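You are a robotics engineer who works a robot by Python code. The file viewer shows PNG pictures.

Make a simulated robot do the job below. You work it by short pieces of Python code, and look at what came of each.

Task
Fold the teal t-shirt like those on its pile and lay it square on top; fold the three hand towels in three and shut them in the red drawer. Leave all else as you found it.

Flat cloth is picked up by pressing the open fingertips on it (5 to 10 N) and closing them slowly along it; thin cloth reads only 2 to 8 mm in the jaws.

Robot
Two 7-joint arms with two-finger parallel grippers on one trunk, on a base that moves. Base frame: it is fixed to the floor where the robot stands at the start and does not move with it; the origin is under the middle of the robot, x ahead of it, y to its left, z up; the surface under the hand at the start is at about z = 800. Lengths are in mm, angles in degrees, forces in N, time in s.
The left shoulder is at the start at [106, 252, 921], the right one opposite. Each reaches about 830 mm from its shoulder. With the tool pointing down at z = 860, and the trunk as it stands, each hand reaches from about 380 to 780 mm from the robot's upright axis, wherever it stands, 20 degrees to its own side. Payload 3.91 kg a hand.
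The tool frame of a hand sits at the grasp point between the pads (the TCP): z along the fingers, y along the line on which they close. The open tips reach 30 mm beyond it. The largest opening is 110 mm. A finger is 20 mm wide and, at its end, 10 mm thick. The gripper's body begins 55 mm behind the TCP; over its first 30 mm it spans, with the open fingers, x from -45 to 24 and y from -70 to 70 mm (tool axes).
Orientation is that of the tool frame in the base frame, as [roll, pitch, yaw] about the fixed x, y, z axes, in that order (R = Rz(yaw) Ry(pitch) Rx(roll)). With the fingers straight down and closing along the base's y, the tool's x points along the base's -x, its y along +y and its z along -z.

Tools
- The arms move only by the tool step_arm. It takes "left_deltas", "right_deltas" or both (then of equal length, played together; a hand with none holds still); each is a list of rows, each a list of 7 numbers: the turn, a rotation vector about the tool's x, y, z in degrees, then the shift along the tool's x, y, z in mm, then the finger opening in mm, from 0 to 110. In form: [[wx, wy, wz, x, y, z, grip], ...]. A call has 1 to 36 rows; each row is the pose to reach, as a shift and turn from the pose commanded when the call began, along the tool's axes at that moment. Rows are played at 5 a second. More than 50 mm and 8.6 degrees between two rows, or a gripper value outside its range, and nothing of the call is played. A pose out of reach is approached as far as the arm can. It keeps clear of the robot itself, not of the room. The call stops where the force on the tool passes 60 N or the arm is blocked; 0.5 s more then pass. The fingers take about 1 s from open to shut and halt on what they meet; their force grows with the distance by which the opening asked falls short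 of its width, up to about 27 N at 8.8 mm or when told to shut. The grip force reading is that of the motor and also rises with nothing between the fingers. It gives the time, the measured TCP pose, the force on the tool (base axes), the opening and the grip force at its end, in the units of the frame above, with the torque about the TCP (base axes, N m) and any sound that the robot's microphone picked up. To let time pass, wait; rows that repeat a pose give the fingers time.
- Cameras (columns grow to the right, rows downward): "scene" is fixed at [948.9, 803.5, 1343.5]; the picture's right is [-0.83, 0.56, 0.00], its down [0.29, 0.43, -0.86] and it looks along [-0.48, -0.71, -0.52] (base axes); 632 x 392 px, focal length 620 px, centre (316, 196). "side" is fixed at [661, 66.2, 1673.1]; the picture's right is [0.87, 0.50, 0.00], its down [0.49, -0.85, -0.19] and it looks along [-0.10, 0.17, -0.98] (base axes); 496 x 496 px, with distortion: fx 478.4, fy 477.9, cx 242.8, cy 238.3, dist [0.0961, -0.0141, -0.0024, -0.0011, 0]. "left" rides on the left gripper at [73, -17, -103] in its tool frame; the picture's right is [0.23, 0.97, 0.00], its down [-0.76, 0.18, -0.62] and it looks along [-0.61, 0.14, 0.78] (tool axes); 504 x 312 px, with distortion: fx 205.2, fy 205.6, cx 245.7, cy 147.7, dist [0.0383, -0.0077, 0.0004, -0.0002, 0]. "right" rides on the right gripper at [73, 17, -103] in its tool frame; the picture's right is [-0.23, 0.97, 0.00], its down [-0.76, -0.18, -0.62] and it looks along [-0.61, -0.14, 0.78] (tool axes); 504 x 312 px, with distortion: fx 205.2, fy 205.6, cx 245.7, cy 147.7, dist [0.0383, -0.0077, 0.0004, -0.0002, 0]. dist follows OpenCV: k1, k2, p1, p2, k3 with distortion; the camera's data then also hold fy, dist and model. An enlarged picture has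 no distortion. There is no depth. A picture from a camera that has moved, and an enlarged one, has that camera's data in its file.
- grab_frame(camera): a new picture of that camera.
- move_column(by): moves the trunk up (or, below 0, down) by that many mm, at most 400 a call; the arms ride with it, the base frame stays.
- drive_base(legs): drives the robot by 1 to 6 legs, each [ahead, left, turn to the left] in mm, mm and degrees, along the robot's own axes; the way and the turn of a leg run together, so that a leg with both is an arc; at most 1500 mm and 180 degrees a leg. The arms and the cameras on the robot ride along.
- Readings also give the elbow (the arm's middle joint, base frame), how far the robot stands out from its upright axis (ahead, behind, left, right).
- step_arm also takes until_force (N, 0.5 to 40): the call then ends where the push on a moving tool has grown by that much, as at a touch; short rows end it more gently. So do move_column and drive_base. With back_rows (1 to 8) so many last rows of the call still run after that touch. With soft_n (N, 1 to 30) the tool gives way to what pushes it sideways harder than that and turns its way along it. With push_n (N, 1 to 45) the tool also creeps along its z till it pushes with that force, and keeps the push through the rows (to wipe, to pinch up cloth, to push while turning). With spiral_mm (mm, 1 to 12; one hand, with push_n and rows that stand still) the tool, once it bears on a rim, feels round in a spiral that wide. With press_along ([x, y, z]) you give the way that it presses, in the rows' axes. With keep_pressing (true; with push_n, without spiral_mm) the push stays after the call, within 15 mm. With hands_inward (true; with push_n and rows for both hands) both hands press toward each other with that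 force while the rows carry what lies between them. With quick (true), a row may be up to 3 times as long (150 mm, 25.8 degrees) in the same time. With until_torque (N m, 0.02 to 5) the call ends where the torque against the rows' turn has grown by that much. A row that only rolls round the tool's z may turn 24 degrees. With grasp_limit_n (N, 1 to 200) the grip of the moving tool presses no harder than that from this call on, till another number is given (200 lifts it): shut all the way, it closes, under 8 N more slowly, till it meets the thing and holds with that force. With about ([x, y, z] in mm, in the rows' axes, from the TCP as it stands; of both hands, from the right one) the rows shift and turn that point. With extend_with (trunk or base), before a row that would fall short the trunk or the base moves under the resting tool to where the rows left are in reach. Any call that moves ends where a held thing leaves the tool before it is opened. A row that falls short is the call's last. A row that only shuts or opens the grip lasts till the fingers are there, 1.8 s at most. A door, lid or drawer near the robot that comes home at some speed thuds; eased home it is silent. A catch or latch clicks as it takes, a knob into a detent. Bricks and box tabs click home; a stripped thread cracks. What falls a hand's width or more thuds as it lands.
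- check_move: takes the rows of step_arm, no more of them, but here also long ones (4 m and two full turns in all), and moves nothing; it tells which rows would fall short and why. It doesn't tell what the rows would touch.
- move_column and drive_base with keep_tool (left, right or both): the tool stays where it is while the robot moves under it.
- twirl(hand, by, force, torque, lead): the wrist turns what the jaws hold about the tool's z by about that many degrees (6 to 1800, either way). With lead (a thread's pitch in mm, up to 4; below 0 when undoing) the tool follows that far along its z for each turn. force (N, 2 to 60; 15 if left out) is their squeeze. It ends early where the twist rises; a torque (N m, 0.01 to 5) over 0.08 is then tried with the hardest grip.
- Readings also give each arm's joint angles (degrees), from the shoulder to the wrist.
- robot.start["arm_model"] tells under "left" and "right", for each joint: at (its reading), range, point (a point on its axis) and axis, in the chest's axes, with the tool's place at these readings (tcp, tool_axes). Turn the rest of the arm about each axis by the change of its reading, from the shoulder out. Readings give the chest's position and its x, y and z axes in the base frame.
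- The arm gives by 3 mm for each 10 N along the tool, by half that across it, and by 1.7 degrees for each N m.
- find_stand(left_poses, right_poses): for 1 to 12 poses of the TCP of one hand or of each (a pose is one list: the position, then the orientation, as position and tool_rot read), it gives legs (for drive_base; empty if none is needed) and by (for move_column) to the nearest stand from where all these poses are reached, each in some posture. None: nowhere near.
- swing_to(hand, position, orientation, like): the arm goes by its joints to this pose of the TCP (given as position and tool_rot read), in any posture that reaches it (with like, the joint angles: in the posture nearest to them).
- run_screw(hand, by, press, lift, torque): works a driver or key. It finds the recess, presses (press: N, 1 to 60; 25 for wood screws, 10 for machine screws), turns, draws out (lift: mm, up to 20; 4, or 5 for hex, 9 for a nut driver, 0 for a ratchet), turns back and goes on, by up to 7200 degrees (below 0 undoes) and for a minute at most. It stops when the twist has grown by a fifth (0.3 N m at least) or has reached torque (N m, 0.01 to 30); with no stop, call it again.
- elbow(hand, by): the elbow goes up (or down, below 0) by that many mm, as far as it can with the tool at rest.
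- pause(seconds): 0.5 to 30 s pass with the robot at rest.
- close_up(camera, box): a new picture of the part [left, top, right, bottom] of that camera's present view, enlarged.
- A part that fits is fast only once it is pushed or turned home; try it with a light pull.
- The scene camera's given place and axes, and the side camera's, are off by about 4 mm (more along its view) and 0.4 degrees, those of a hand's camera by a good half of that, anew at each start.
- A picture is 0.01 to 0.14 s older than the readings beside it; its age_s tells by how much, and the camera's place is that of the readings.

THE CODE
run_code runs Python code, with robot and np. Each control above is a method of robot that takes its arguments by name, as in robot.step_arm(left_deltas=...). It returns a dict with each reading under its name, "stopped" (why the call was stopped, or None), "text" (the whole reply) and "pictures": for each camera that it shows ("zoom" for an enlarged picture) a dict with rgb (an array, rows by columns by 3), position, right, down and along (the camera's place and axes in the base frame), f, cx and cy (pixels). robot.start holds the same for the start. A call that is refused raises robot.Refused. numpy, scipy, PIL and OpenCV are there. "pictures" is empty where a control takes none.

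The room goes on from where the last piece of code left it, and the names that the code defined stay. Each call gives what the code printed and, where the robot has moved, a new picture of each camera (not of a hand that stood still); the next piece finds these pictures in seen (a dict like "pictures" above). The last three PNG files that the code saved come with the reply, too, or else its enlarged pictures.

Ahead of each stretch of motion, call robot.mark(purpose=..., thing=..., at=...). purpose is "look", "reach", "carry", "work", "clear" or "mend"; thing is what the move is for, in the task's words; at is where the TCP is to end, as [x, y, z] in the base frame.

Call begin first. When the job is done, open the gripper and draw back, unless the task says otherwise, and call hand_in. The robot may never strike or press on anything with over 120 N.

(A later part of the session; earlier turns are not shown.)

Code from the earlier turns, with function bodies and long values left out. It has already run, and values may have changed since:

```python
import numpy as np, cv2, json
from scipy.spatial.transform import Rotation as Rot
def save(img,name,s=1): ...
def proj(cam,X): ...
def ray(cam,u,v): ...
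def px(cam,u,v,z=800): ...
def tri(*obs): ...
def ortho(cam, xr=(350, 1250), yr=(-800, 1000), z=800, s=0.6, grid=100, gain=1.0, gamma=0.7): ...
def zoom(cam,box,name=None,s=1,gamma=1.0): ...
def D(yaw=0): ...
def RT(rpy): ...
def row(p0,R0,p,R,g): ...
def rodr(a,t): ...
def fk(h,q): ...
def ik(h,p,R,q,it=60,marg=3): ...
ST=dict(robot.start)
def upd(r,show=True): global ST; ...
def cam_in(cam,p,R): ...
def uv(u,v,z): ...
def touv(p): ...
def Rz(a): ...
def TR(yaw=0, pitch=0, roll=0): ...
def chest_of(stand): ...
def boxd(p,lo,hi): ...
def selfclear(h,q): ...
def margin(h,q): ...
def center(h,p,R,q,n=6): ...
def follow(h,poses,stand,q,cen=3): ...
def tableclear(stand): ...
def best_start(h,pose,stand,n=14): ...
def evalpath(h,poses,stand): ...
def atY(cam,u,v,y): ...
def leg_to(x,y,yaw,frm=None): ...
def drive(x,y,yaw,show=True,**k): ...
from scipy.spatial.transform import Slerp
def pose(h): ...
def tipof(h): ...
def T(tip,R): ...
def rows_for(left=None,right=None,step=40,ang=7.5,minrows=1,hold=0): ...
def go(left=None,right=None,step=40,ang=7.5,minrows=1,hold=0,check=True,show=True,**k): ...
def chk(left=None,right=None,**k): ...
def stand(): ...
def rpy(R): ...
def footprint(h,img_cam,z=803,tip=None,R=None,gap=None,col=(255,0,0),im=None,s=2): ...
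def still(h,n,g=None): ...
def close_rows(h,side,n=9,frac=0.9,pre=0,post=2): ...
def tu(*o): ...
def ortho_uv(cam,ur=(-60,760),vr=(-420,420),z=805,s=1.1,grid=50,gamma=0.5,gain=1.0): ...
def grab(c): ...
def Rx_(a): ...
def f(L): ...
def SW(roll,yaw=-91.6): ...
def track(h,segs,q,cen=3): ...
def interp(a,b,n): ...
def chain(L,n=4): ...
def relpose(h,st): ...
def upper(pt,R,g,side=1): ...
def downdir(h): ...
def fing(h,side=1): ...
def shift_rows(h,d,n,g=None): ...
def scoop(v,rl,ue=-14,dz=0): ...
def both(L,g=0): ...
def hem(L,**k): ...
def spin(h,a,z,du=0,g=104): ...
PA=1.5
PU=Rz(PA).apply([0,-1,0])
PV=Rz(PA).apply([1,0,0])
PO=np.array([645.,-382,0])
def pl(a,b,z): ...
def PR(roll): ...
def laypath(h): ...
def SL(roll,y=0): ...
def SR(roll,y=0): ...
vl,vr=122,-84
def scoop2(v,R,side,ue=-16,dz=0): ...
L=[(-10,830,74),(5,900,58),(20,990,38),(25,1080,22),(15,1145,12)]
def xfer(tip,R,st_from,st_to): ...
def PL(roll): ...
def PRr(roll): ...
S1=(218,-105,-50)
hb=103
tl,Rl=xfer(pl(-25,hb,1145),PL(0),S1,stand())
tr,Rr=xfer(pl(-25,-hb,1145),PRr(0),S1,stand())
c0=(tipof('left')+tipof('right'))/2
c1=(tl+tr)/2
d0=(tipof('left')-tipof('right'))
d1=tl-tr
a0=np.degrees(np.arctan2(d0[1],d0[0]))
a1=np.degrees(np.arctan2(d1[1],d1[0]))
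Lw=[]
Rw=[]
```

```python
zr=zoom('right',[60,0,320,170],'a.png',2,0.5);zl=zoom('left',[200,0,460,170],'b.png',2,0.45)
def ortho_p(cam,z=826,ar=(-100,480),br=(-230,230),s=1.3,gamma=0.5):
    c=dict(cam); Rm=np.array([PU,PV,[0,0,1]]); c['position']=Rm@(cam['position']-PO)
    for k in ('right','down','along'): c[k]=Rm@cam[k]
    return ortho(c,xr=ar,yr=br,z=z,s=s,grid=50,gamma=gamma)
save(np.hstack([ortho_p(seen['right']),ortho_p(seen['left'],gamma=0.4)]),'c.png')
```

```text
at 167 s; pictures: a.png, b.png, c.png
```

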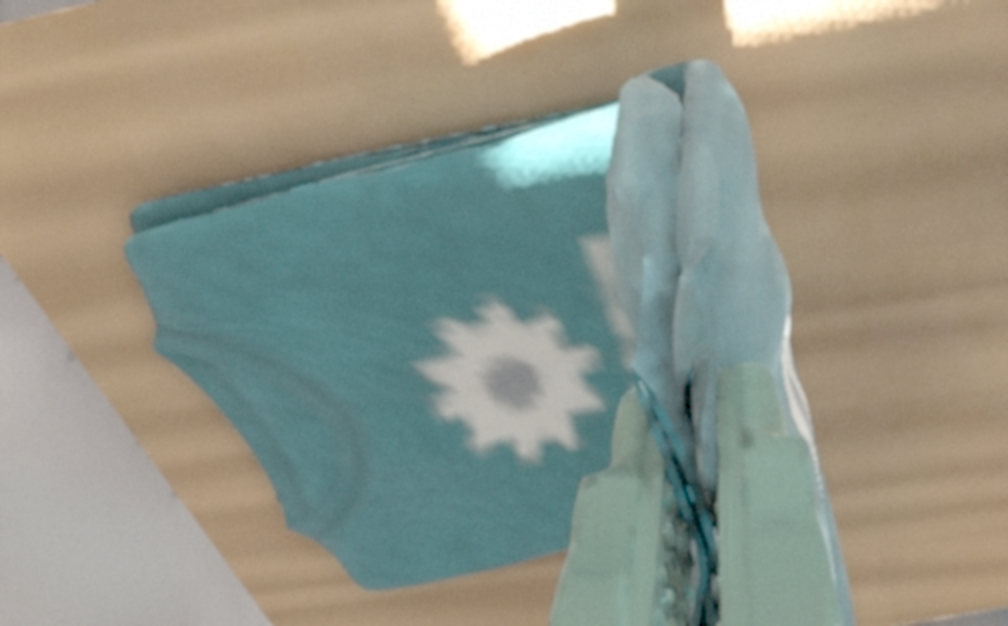

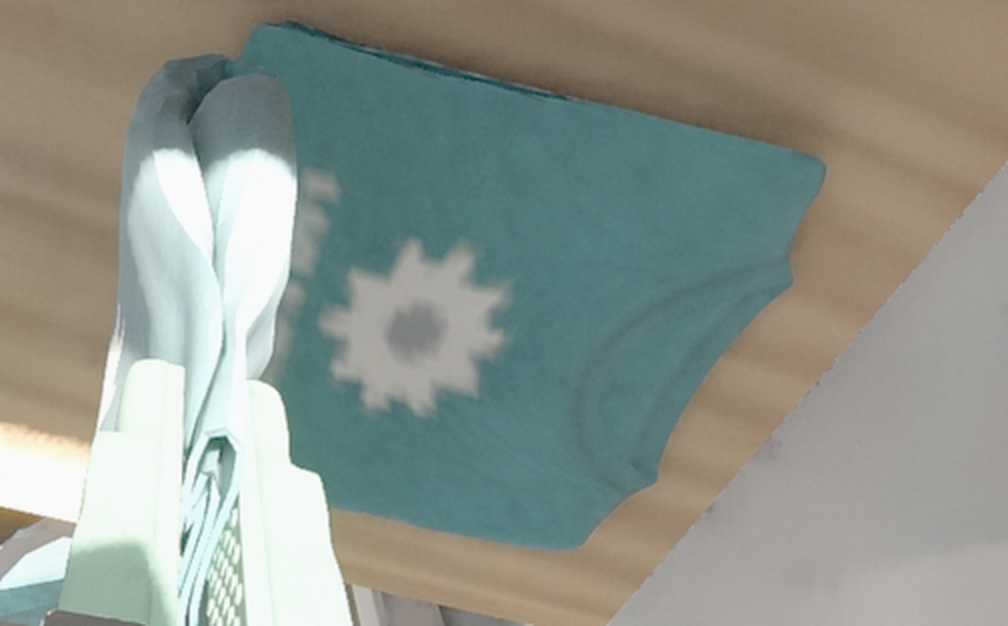

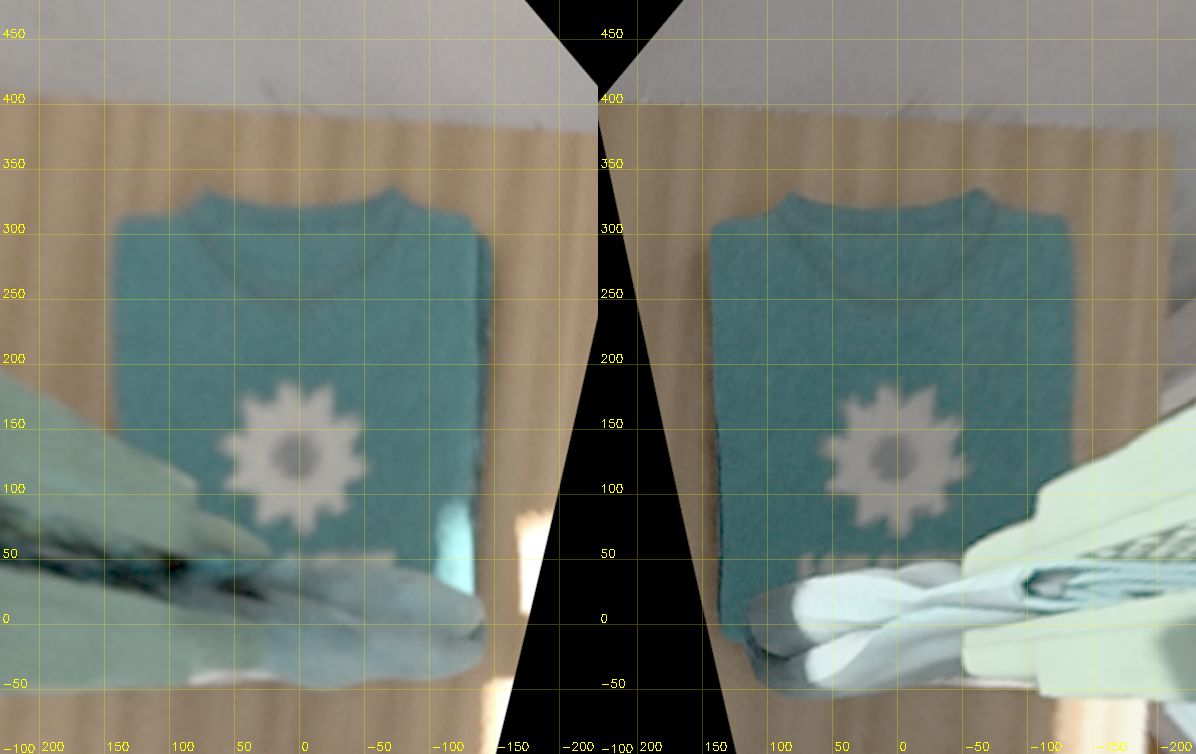

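```python
def lay(L,**k):
    return go(left=[(pl(a,b+hb,z),PL(rl),g) for a,b,z,rl,g in L],right=[(pl(a,b-hb,z),PRr(rl),g) for a,b,z,rl,g in L],**k)
r=lay([(-6,1,1135,0,0),(0,1,1112,0,0),(45,1.5,1078,0,0),(122,2,1005,0,0)],step=14)
zs=zoom('scene',[0,10,220,160],'c.png',1.6,0.7)
save(np.hstack([ortho_p(grab('right')),ortho_p(grab('left'),gamma=0.4)]),'b.png')
```

```text
t 170.9 stopped: None
  left [752.4, -501.4, 1034.8] [-179.9, -0.3, 1.4] F [0.1, 0.2, -0.7] gap 7.4 gf 24.7 q [131, 15, -95, 49, 100, -96, -94] elb [694.1, -201.1, 1185.1]
  right [547.0, -506.8, 1035.5] [180.0, 0.2, -178.5] F [0.0, 0.3, -0.7] gap 7.6 gf 26.7 q [133, 9, -92, 77, 104, -93, 17] elb [245.8, -574.8, 1200.1]
  base [208.2, -100.7, -50.4] chest [239.1, -137.5, 1126.7] bow 28.4 travel [-382.0, 132.0]
at 171 s; pictures: scene, right, left, side, c.png, b.png
```

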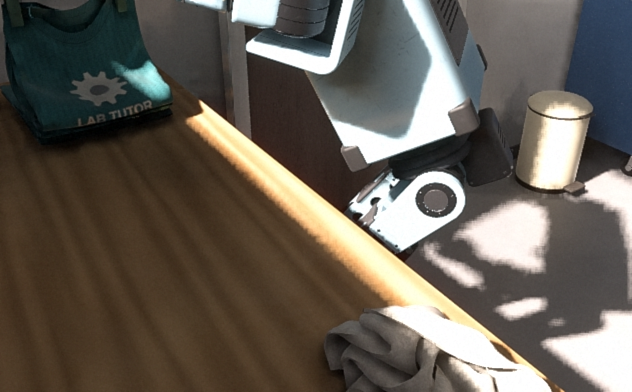

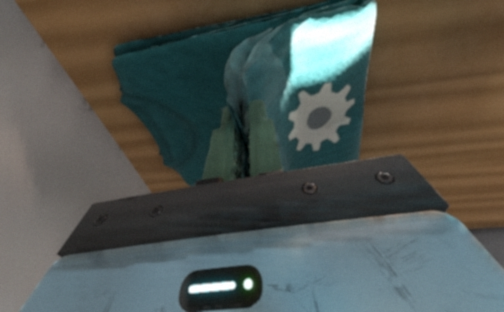

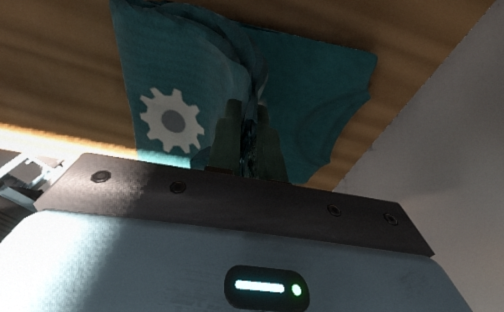

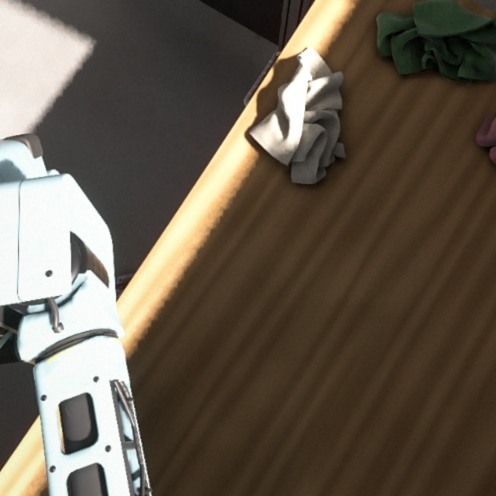

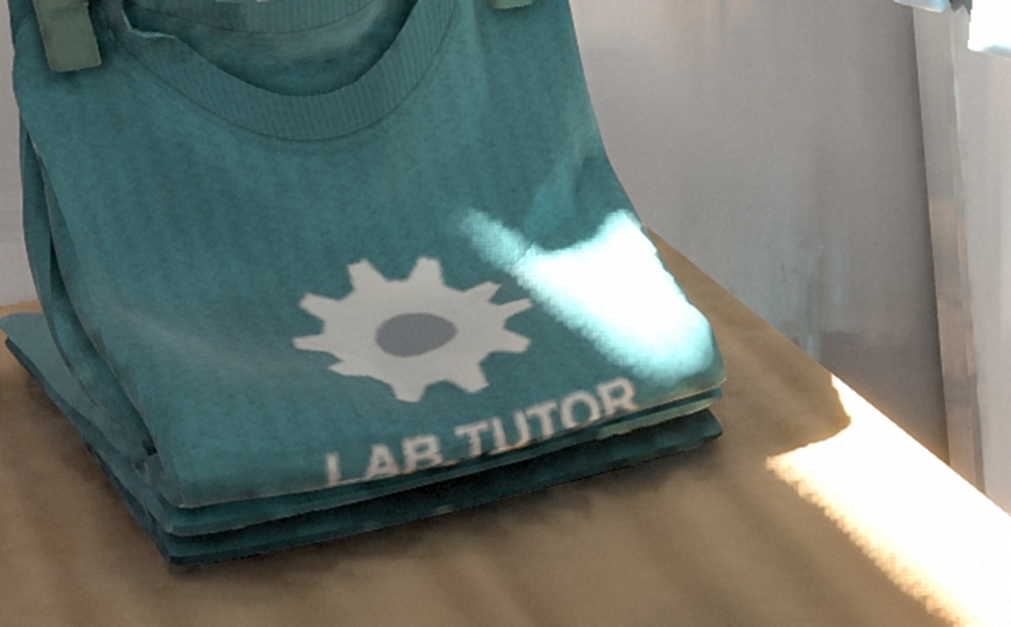

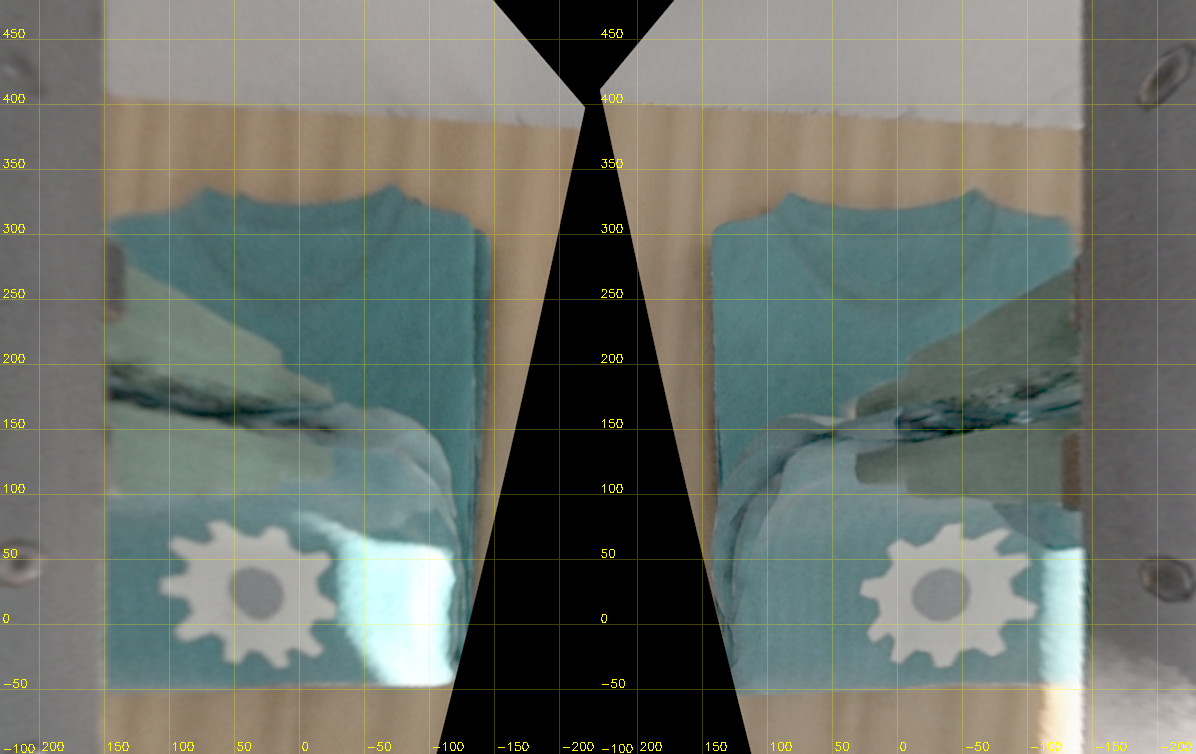

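```python
r=drive(218,-262,-50.4,keep_tool='both')
r=lay([(185,2.5,950,0,0),(240,3,895,-5,0),(262,3,868,-10,0)],step=14)
zs=zoom('scene',[0,10,220,160],'c.png',1.6,0.7)
save(np.hstack([ortho_p(grab('right'),z=845),ortho_p(grab('left'),z=845,gamma=0.4)]),'b.png')
```

```text
t 175.4 stopped: None
  left [752.4, -501.5, 1035.0] [179.9, 0.2, 1.4] F [0.6, 0.1, -0.8] gap 7.4 gf 24.3 q [135, 46, -95, 96, 102, -96, -78] elb [778.1, -196.0, 1187.0]
  right [546.1, -506.4, 1035.3] [179.9, 0.1, -178.5] F [0.1, 0.2, -0.5] gap 7.4 gf 26.9 q [135, -2, -89, 91, 107, -90, 41] elb [299.0, -693.2, 1214.0]
  base [216.6, -259.1, -50.4] chest [249.3, -298.1, 1127.0] bow 28.4 travel [-382.0, 133.0]
t 179.6 stopped: stopped in row 14 (right hand): the arm was blocked (upper arm on something outside); the commanded pose is now the measured one
  left [758.3, -620.8, 925.2] [-174.8, 0.1, 1.8] F [0.2, 0.3, -0.5] gap 7.4 gf 24.4 q [123, 22, -99, 64, 97, -90, -87] elb [735.0, -331.9, 1137.2]
  right [562.9, -611.1, 925.4] [174.8, 0.1, -177.5] F [-0.4, 0.0, -0.2] gap 7.4 gf 26.7 q [122, 7, -95, 83, 99, -83, 23] elb [274.1, -735.1, 1136.0]
  base [217.0, -259.1, -50.3] chest [249.6, -297.8, 1127.3] bow 28.4 travel [-382.0, 132.0]
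at 180 s; hardest press of base, trunk or arm so far: 60 N; pictures: scene, right, left, side, c.png, b.png
```

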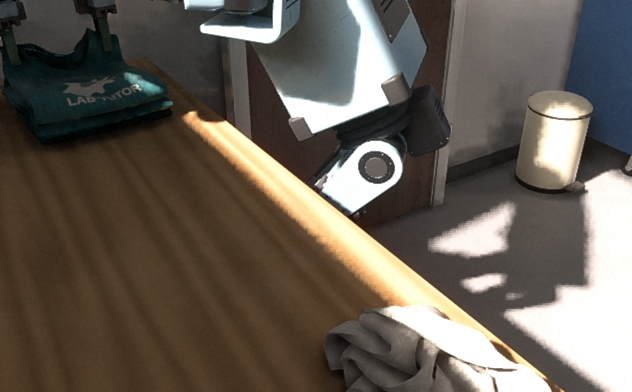

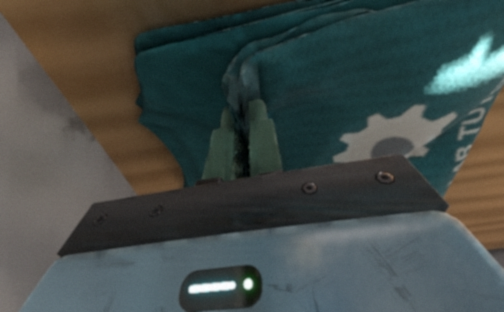

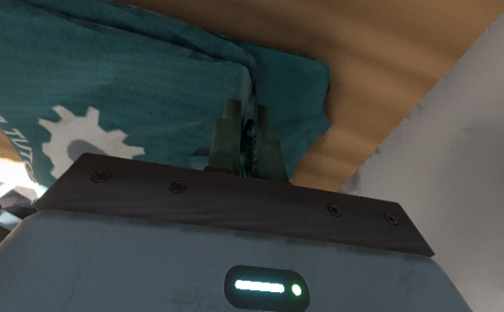

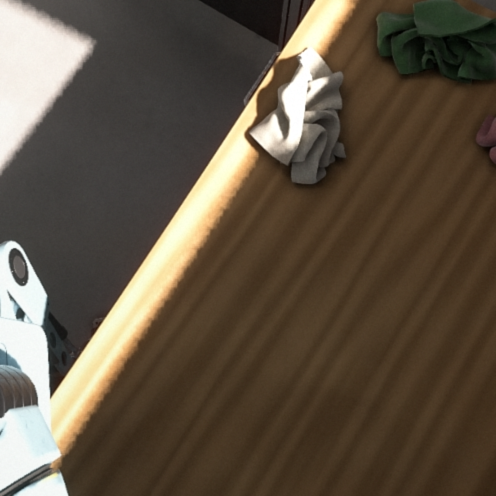

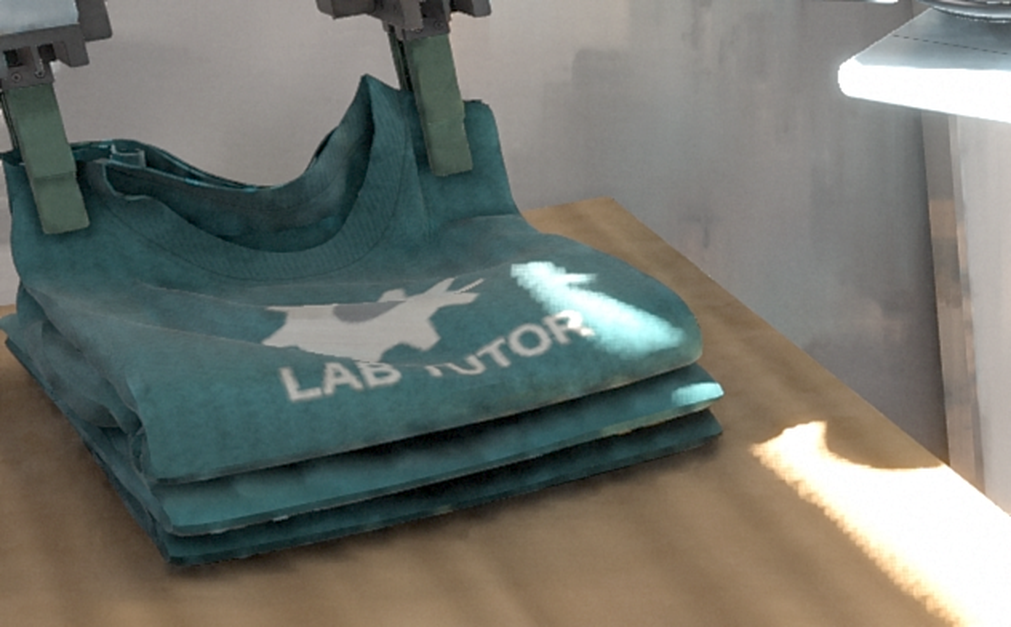

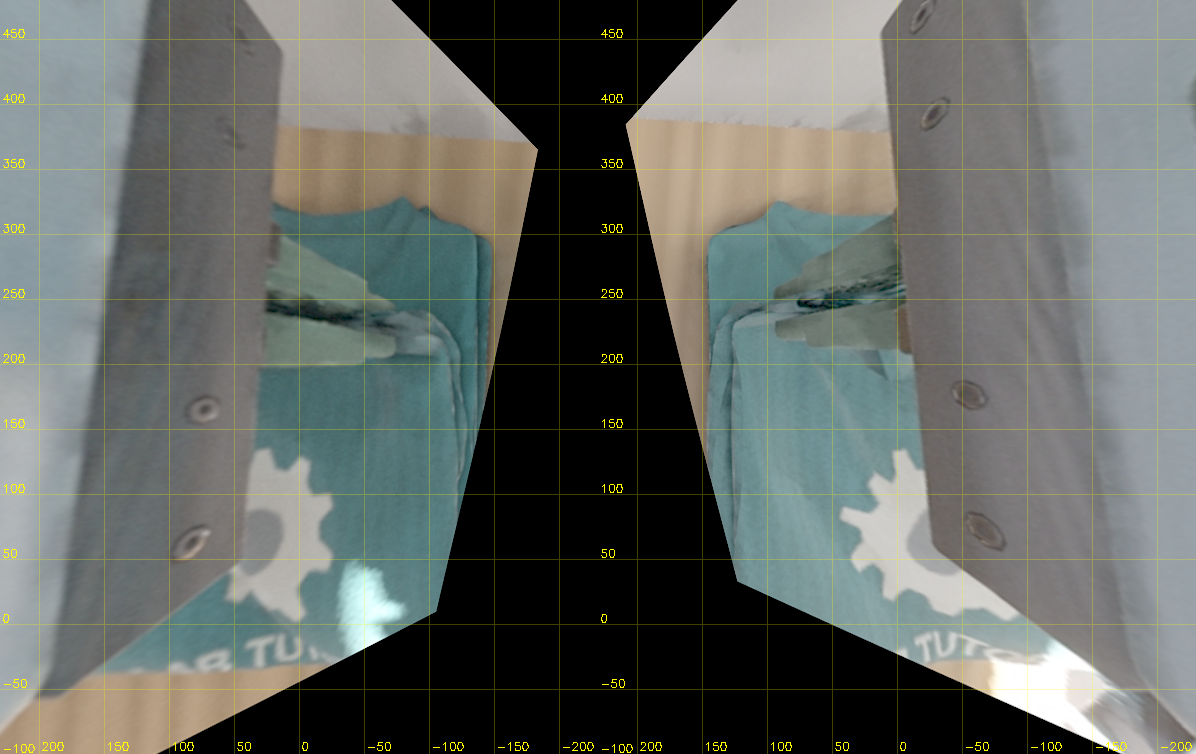

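```python
robot.mark(purpose='mend',thing='teal t-shirt',at=[float(x) for x in ST['right_position']])
r=upd(robot.elbow(hand='right',by=150))
print(r['text'][:200])
print('fold corners',px(zs,152/1.6,483/1.6,838),px(zs,703/1.6,357/1.6,838),'pile',px(zs,172/1.6,530/1.6,824),px(zs,724/1.6,392/1.6,824))
```

```text
t 181.6 stopped: None
  left [758.5, -620.6, 924.7] [-174.8, 0.1, 1.8] F [0.4, 0.2, -1.0] gap 7.4 gf 24.9 q [122, 22, -99, 64, 97, -91, -87] elb [735.0, -331.1, 1135.1]
  right [562.8, -611.1, 925.0] [174.7, -0.1, -177.6] F [-0.1, 0.1, -0.3] gap 7.4 gf 26.5 q [153, -10, -140, 83, 151, -52, 0] elb [306.2, -638.0, 1282.9]
  base [219.7, -261.6, -50.3] chest [249.8, -297.8, 1126.9] bow 28.4 travel [-382.0, 132.0]
time_s: 181.6
left_position: [758.5, -620.6, 924.7]
left_tool_rot: [-174.8, 0.1, 1.8]
left_wrist_force: [0.4, 0.2, -1.0]
left_moment: [0.03, 0.06, 0.09]
left_finger_gap: 7.4
left_grip_force: 24.9
left
fold corners [ 779.3 -408.1  838. ] [ 507.9 -409.3  838. ] pile [ 779.5 -383.1  824. ] [ 505.4 -392.4  824. ]
at 182 s; hardest press of base, trunk or arm so far: 60 N; pictures: scene, side
```

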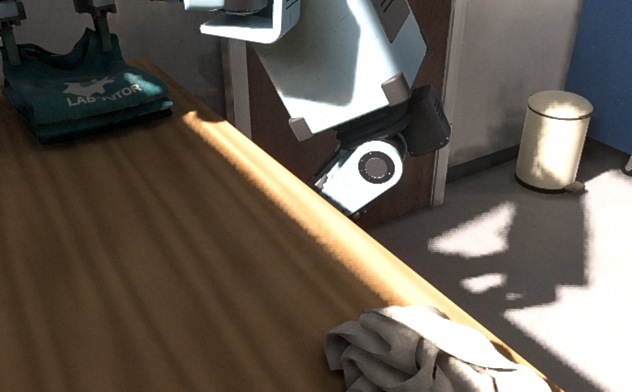

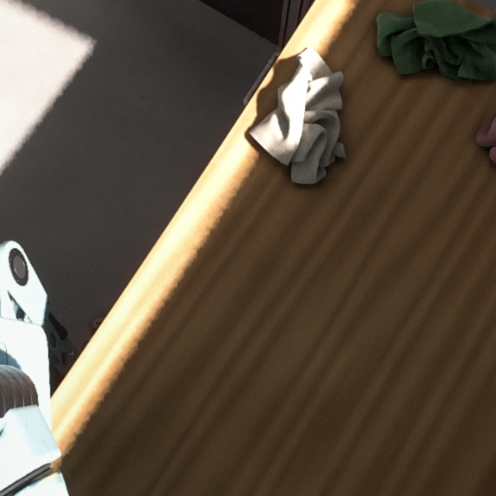

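```python
robot.mark(purpose='carry',thing='teal t-shirt',at=[float(x) for x in pl(275,hb,880)])
r=lay([(255,3,876,-8,0)],step=10)
assert ST['right_elbow'][1]>-690 and r['stopped'] is None
r=lay([(274,3,852,-14,0)],step=10)
zs=zoom('scene',[0,10,220,160],'c.png',1.6,0.7)
save(np.hstack([ortho_p(grab('right'),z=840),ortho_p(grab('left'),z=840,gamma=0.4)]),'b.png')
```

```text
t 183.8 stopped: None
  left [756.9, -638.2, 905.9] [-172.1, 0.0, 1.3] F [0.7, 0.3, -0.6] gap 7.4 gf 24.5 q [120, 16, -100, 54, 97, -92, -91] elb [713.9, -360.0, 1124.0]
  right [552.2, -644.7, 906.2] [172.3, 0.3, -178.3] F [0.3, 0.9, -0.2] gap 7.6 gf 26.7 q [146, -2, -136, 82, 142, -54, 0] elb [288.1, -683.0, 1254.0]
  base [219.7, -261.6, -50.3] chest [249.7, -297.9, 1127.3] bow 28.4 travel [-382.0, 132.0]
t 185.5 stopped: None
  left [757.4, -658.4, 884.1] [-165.6, 0.1, 1.4] F [-1.4, 2.7, 5.5] gap 8.3 gf 27.4 q [116, 1, -101, 26, 96, -97, -104] elb [649.1, -420.9, 1100.0]
  right [551.9, -663.6, 885.3] [165.0, 0.4, -178.6] F [-0.4, 4.1, 9.2] gap 8.1 gf 27.1 q [136, 4, -129, 75, 138, -60, -3] elb [274.9, -720.9, 1202.9]
  base [219.7, -261.5, -50.3] chest [248.5, -296.4, 1129.1] bow 28.2 travel [-382.0, 132.0]
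at 186 s; hardest press of base, trunk or arm so far: 60 N; pictures: scene, right, left, side, c.png, b.png
```

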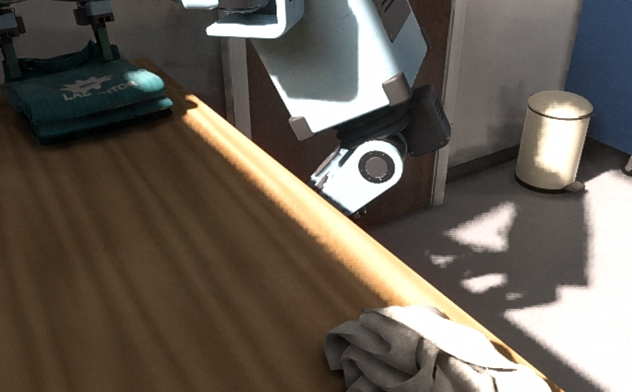

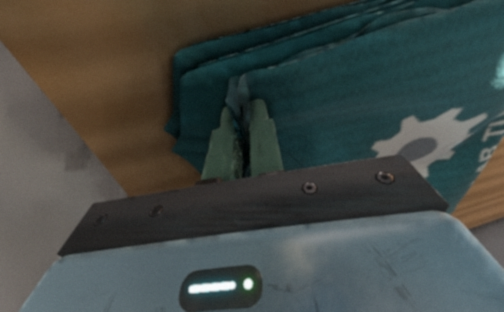

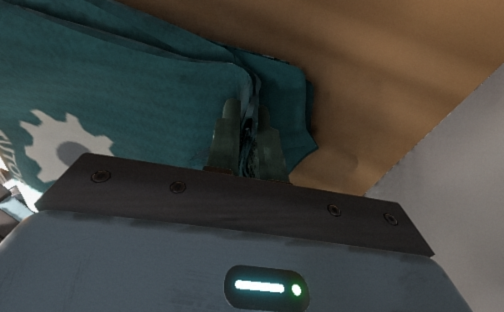

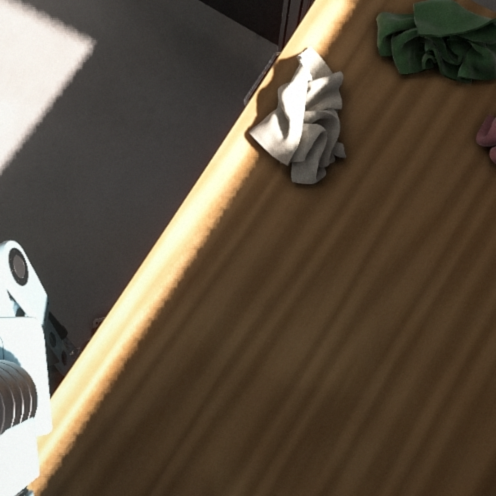

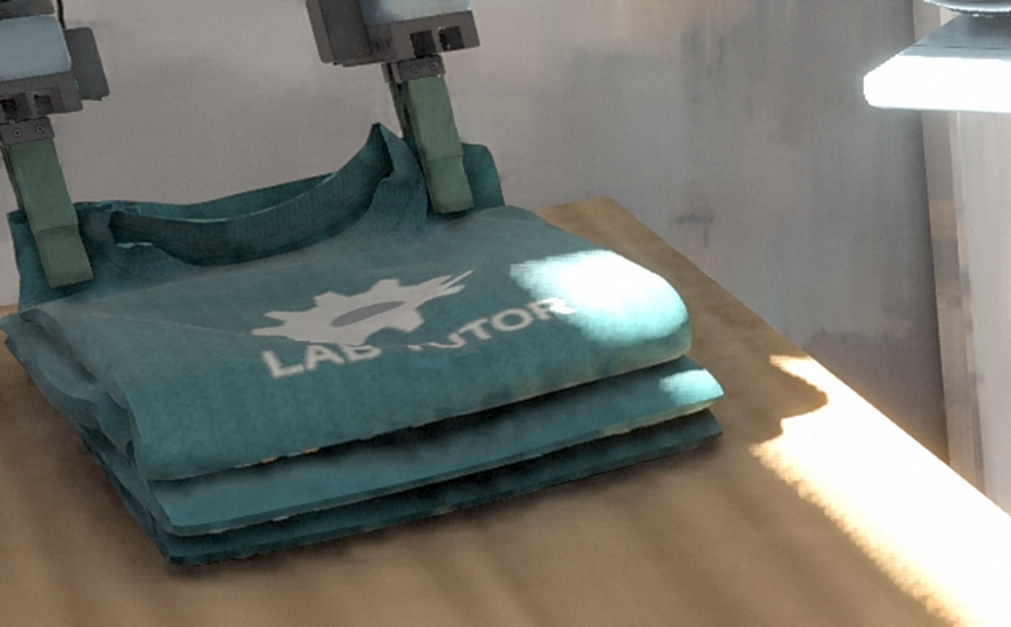

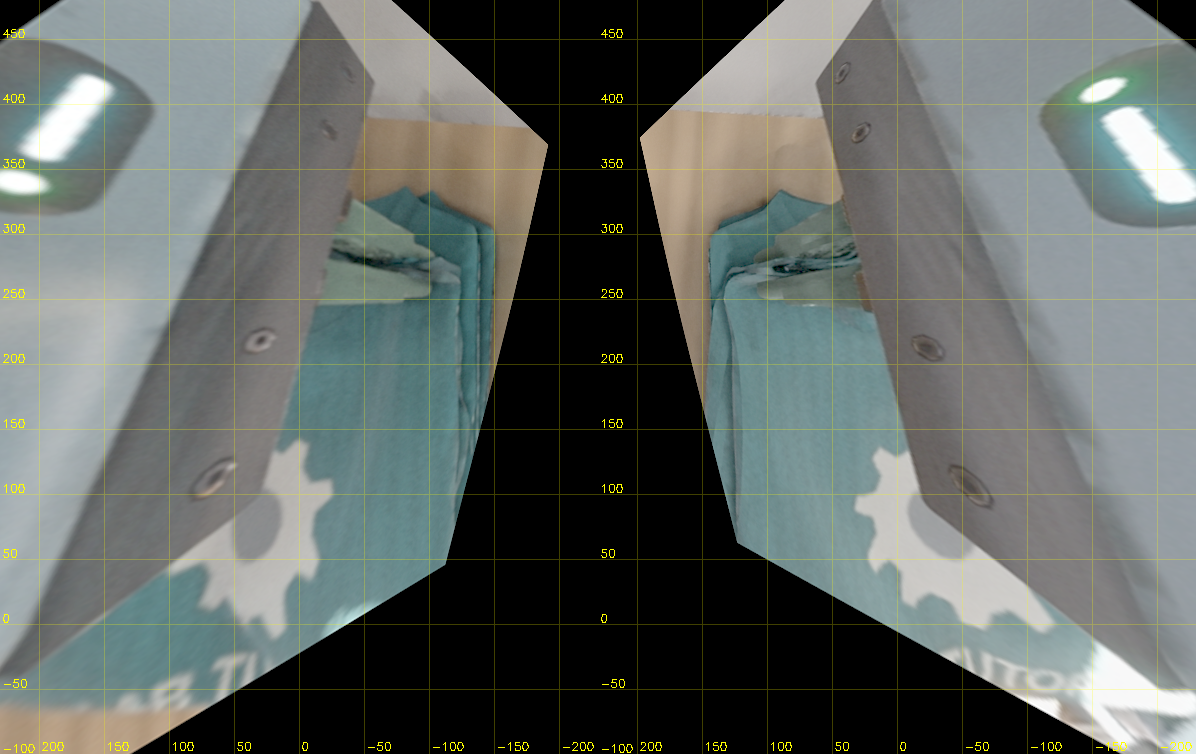

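```python
r=upd(robot.elbow(hand='right',by=80))
robot.mark(purpose='clear',thing='teal t-shirt',at=[float(x) for x in pl(320,hb,950)])
r=lay([(277,3,863,-8,34)],step=6,ang=3,hold=1)
assert ST['right_elbow'][1]>-700 and r['stopped'] is None
r=lay([(300,3,865,6,36),(330,3,864,20,36)],step=10,ang=5)
zs=zoom('scene',[0,10,220,160],'c.png',1.6,0.7)
```

```text
t 187.6 stopped: None
  left [757.3, -658.8, 884.1] [-165.6, 0.0, 1.4] F [-0.6, 2.7, 5.1] gap 8.3 gf 27.1 q [116, 2, -101, 27, 96, -97, -104] elb [651.8, -420.0, 1099.0]
  right [551.9, -664.1, 885.1] [165.1, 0.0, -178.6] F [-0.6, 4.2, 7.9] gap 8.1 gf 26.9 q [145, -6, -146, 75, 162, -54, -17] elb [300.9, -678.0, 1241.0]
  base [219.7, -261.6, -50.3] chest [248.7, -297.0, 1127.1] bow 28.4 travel [-382.0, 132.0]
t 189.0 stopped: None
  left [760.2, -662.4, 889.9] [-172.4, -0.1, 1.8] F [0.4, -0.1, -0.8] gap 34.3 gf 0.1 q [118, 10, -99, 41, 96, -91, -96] elb [687.1, -389.9, 1109.8]
  right [552.4, -667.1, 888.9] [172.8, 0.1, -178.4] F [0.3, 0.2, 0.0] gap 34.0 gf 0.1 q [148, -7, -146, 78, 154, -51, -9] elb [303.1, -665.1, 1256.0]
  base [219.6, -261.6, -50.3] chest [249.4, -298.1, 1127.5] bow 28.4 travel [-382.0, 132.0]
t 191.2 stopped: stopped in row 3 (right hand): the arm was blocked; the commanded pose is now the measured one
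  left [758.9, -669.8, 894.6] [179.0, 0.2, 1.7] F [0.5, -0.5, -0.7] gap 34.3 gf 0.0 q [119, 16, -98, 53, 95, -83, -92] elb [711.9, -363.0, 1115.1]
  right [552.9, -675.5, 894.2] [-179.1, -0.2, -178.3] F [0.0, 0.1, -0.2] gap 34.0 gf 0.0 q [132, 7, -115, 81, 107, -70, 16] elb [267.0, -734.0, 1181.0]
  base [219.7, -261.6, -50.3] chest [249.8, -298.1, 1127.1] bow 28.4 travel [-382.0, 133.0]
at 191 s; hardest press of base, trunk or arm so far: 60 N; pictures: scene, right, left, side, c.png
```

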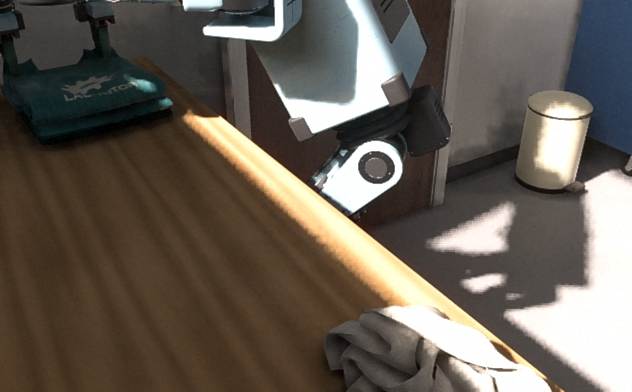

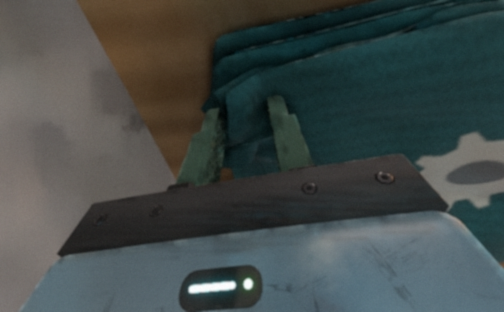

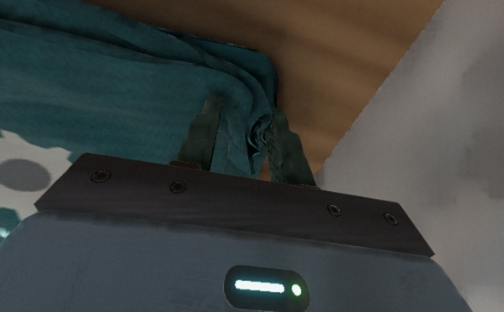

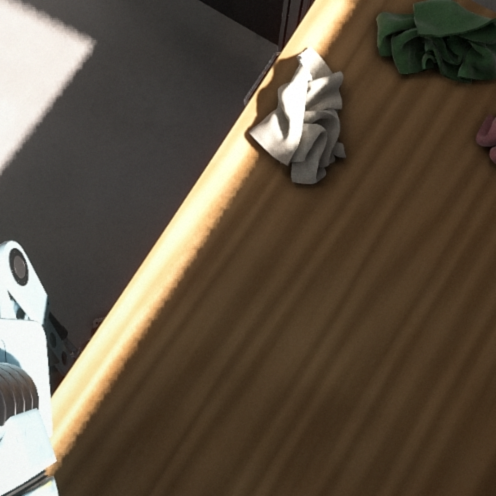

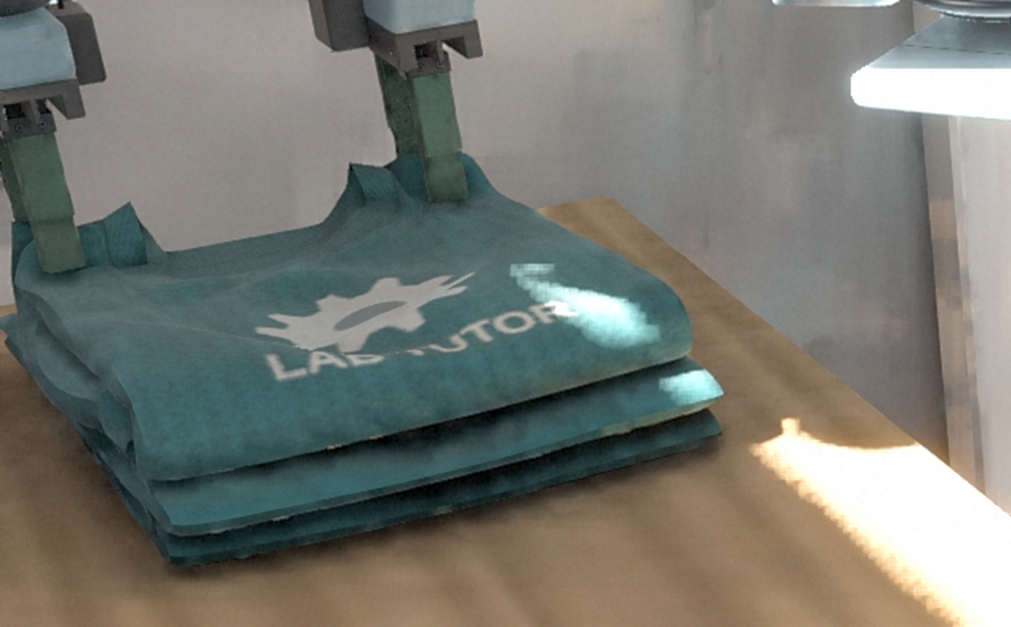

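```python
robot.mark(purpose='mend',thing='teal t-shirt',at=[float(x) for x in ST['right_position']])
r=upd(robot.elbow(hand='right',by=40))
r=drive(206,-218,-61,keep_tool='both')
zs=zoom('scene',[0,10,220,160],'c.png',1.6,0.7)
```

```text
t 192.2 stopped: None
  left [758.6, -670.1, 894.1] [179.0, 0.2, 1.7] F [0.3, -0.1, -0.5] gap 34.3 gf 0.0 q [119, 16, -98, 53, 95, -83, -92] elb [711.9, -363.0, 1116.1]
  right [552.8, -675.7, 894.1] [-179.2, -0.3, -178.3] F [0.0, 0.1, -0.2] gap 34.0 gf 0.1 q [138, 3, -125, 81, 117, -63, 13] elb [277.1, -714.8, 1213.8]
  base [219.7, -261.6, -50.3] chest [249.5, -298.3, 1128.2] bow 28.3 travel [-382.0, 133.0]
t 194.5 stopped: None
  left [758.9, -669.5, 894.6] [179.0, 0.3, 1.6] F [0.5, 0.1, -0.9] gap 34.3 gf 0.1 q [118, 26, -96, 54, 94, -84, -91] elb [717.0, -362.0, 1112.1]
  right [553.6, -675.0, 894.9] [-179.0, 0.0, -178.3] F [0.0, 0.2, -0.4] gap 34.0 gf 0.1 q [131, -11, -122, 56, 120, -70, -3] elb [260.1, -636.9, 1172.2]
  base [204.4, -222.4, -59.6] chest [230.6, -265.3, 1126.2] bow 28.5 travel [-381.0, 133.0]
at 195 s; hardest press of base, trunk or arm so far: 60 N; pictures: scene, side, c.png
```

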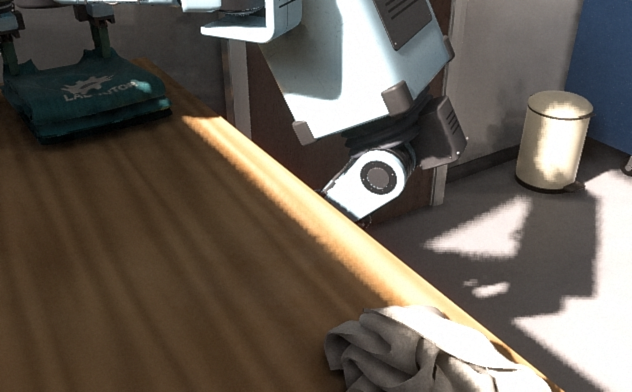

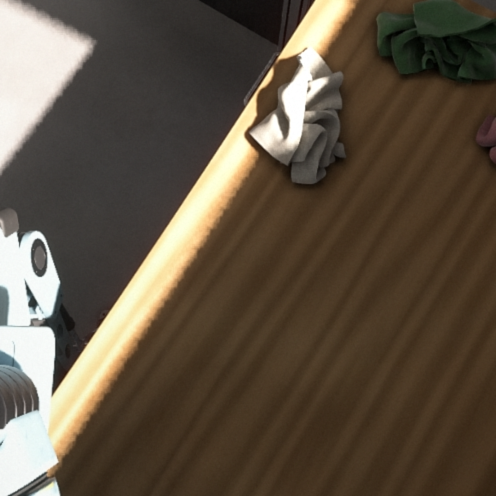

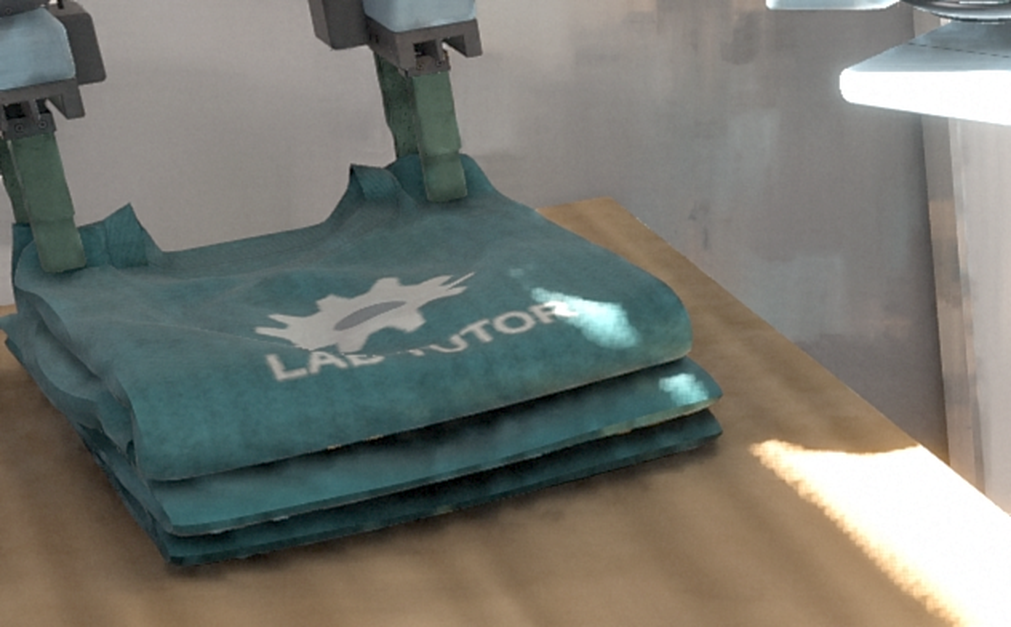

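```python
robot.mark(purpose='clear',thing='teal t-shirt',at=[float(x) for x in pl(200,hb,990)])
r=lay([(312,3,866,10,36),(342,3,868,20,36)],step=10,ang=5)
assert r['stopped'] is None
r=lay([(342,3,900,20,40),(270,3,945,12,60),(170,3,965,5,80)],step=35)
zs=zoom('scene',[0,10,220,160],'c.png',1.6,0.7)
save(np.hstack([ortho_p(grab('right'),z=852),ortho_p(grab('left'),z=852,gamma=0.4)]),'b.png')
```

```text
t 196.6 stopped: None
  left [759.6, -710.3, 896.1] [160.2, 0.0, 1.5] F [0.6, -0.2, -0.4] gap 34.3 gf 0.1 q [116, 30, -93, 62, 89, -65, -87] elb [733.0, -340.0, 1102.1]
  right [554.2, -715.4, 896.1] [-160.2, -0.1, -178.6] F [0.0, 0.3, -0.3] gap 37.0 gf 0.0 q [131, -11, -121, 60, 98, -71, 8] elb [259.9, -637.0, 1171.0]
  base [204.3, -222.4, -59.6] chest [230.5, -265.3, 1126.5] bow 28.5 travel [-381.0, 133.0]
t 198.5 stopped: None
  left [755.4, -545.9, 995.0] [174.7, 0.1, 1.5] F [0.6, -0.1, -0.4] gap 80.5 gf 0.2 q [128, 52, -92, 93, 95, -90, -78] elb [781.0, -222.0, 1155.0]
  right [548.9, -551.5, 993.6] [-174.8, 0.1, -178.4] F [0.1, 0.4, 0.0] gap 80.0 gf 0.0 q [137, -10, -100, 75, 106, -84, 22] elb [254.9, -628.0, 1213.1]
  base [204.3, -222.3, -59.6] chest [230.6, -265.3, 1126.6] bow 28.4 travel [-381.0, 133.0]
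at 198 s; hardest press of base, trunk or arm so far: 60 N; pictures: scene, right, left, side, c.png, b.png
```

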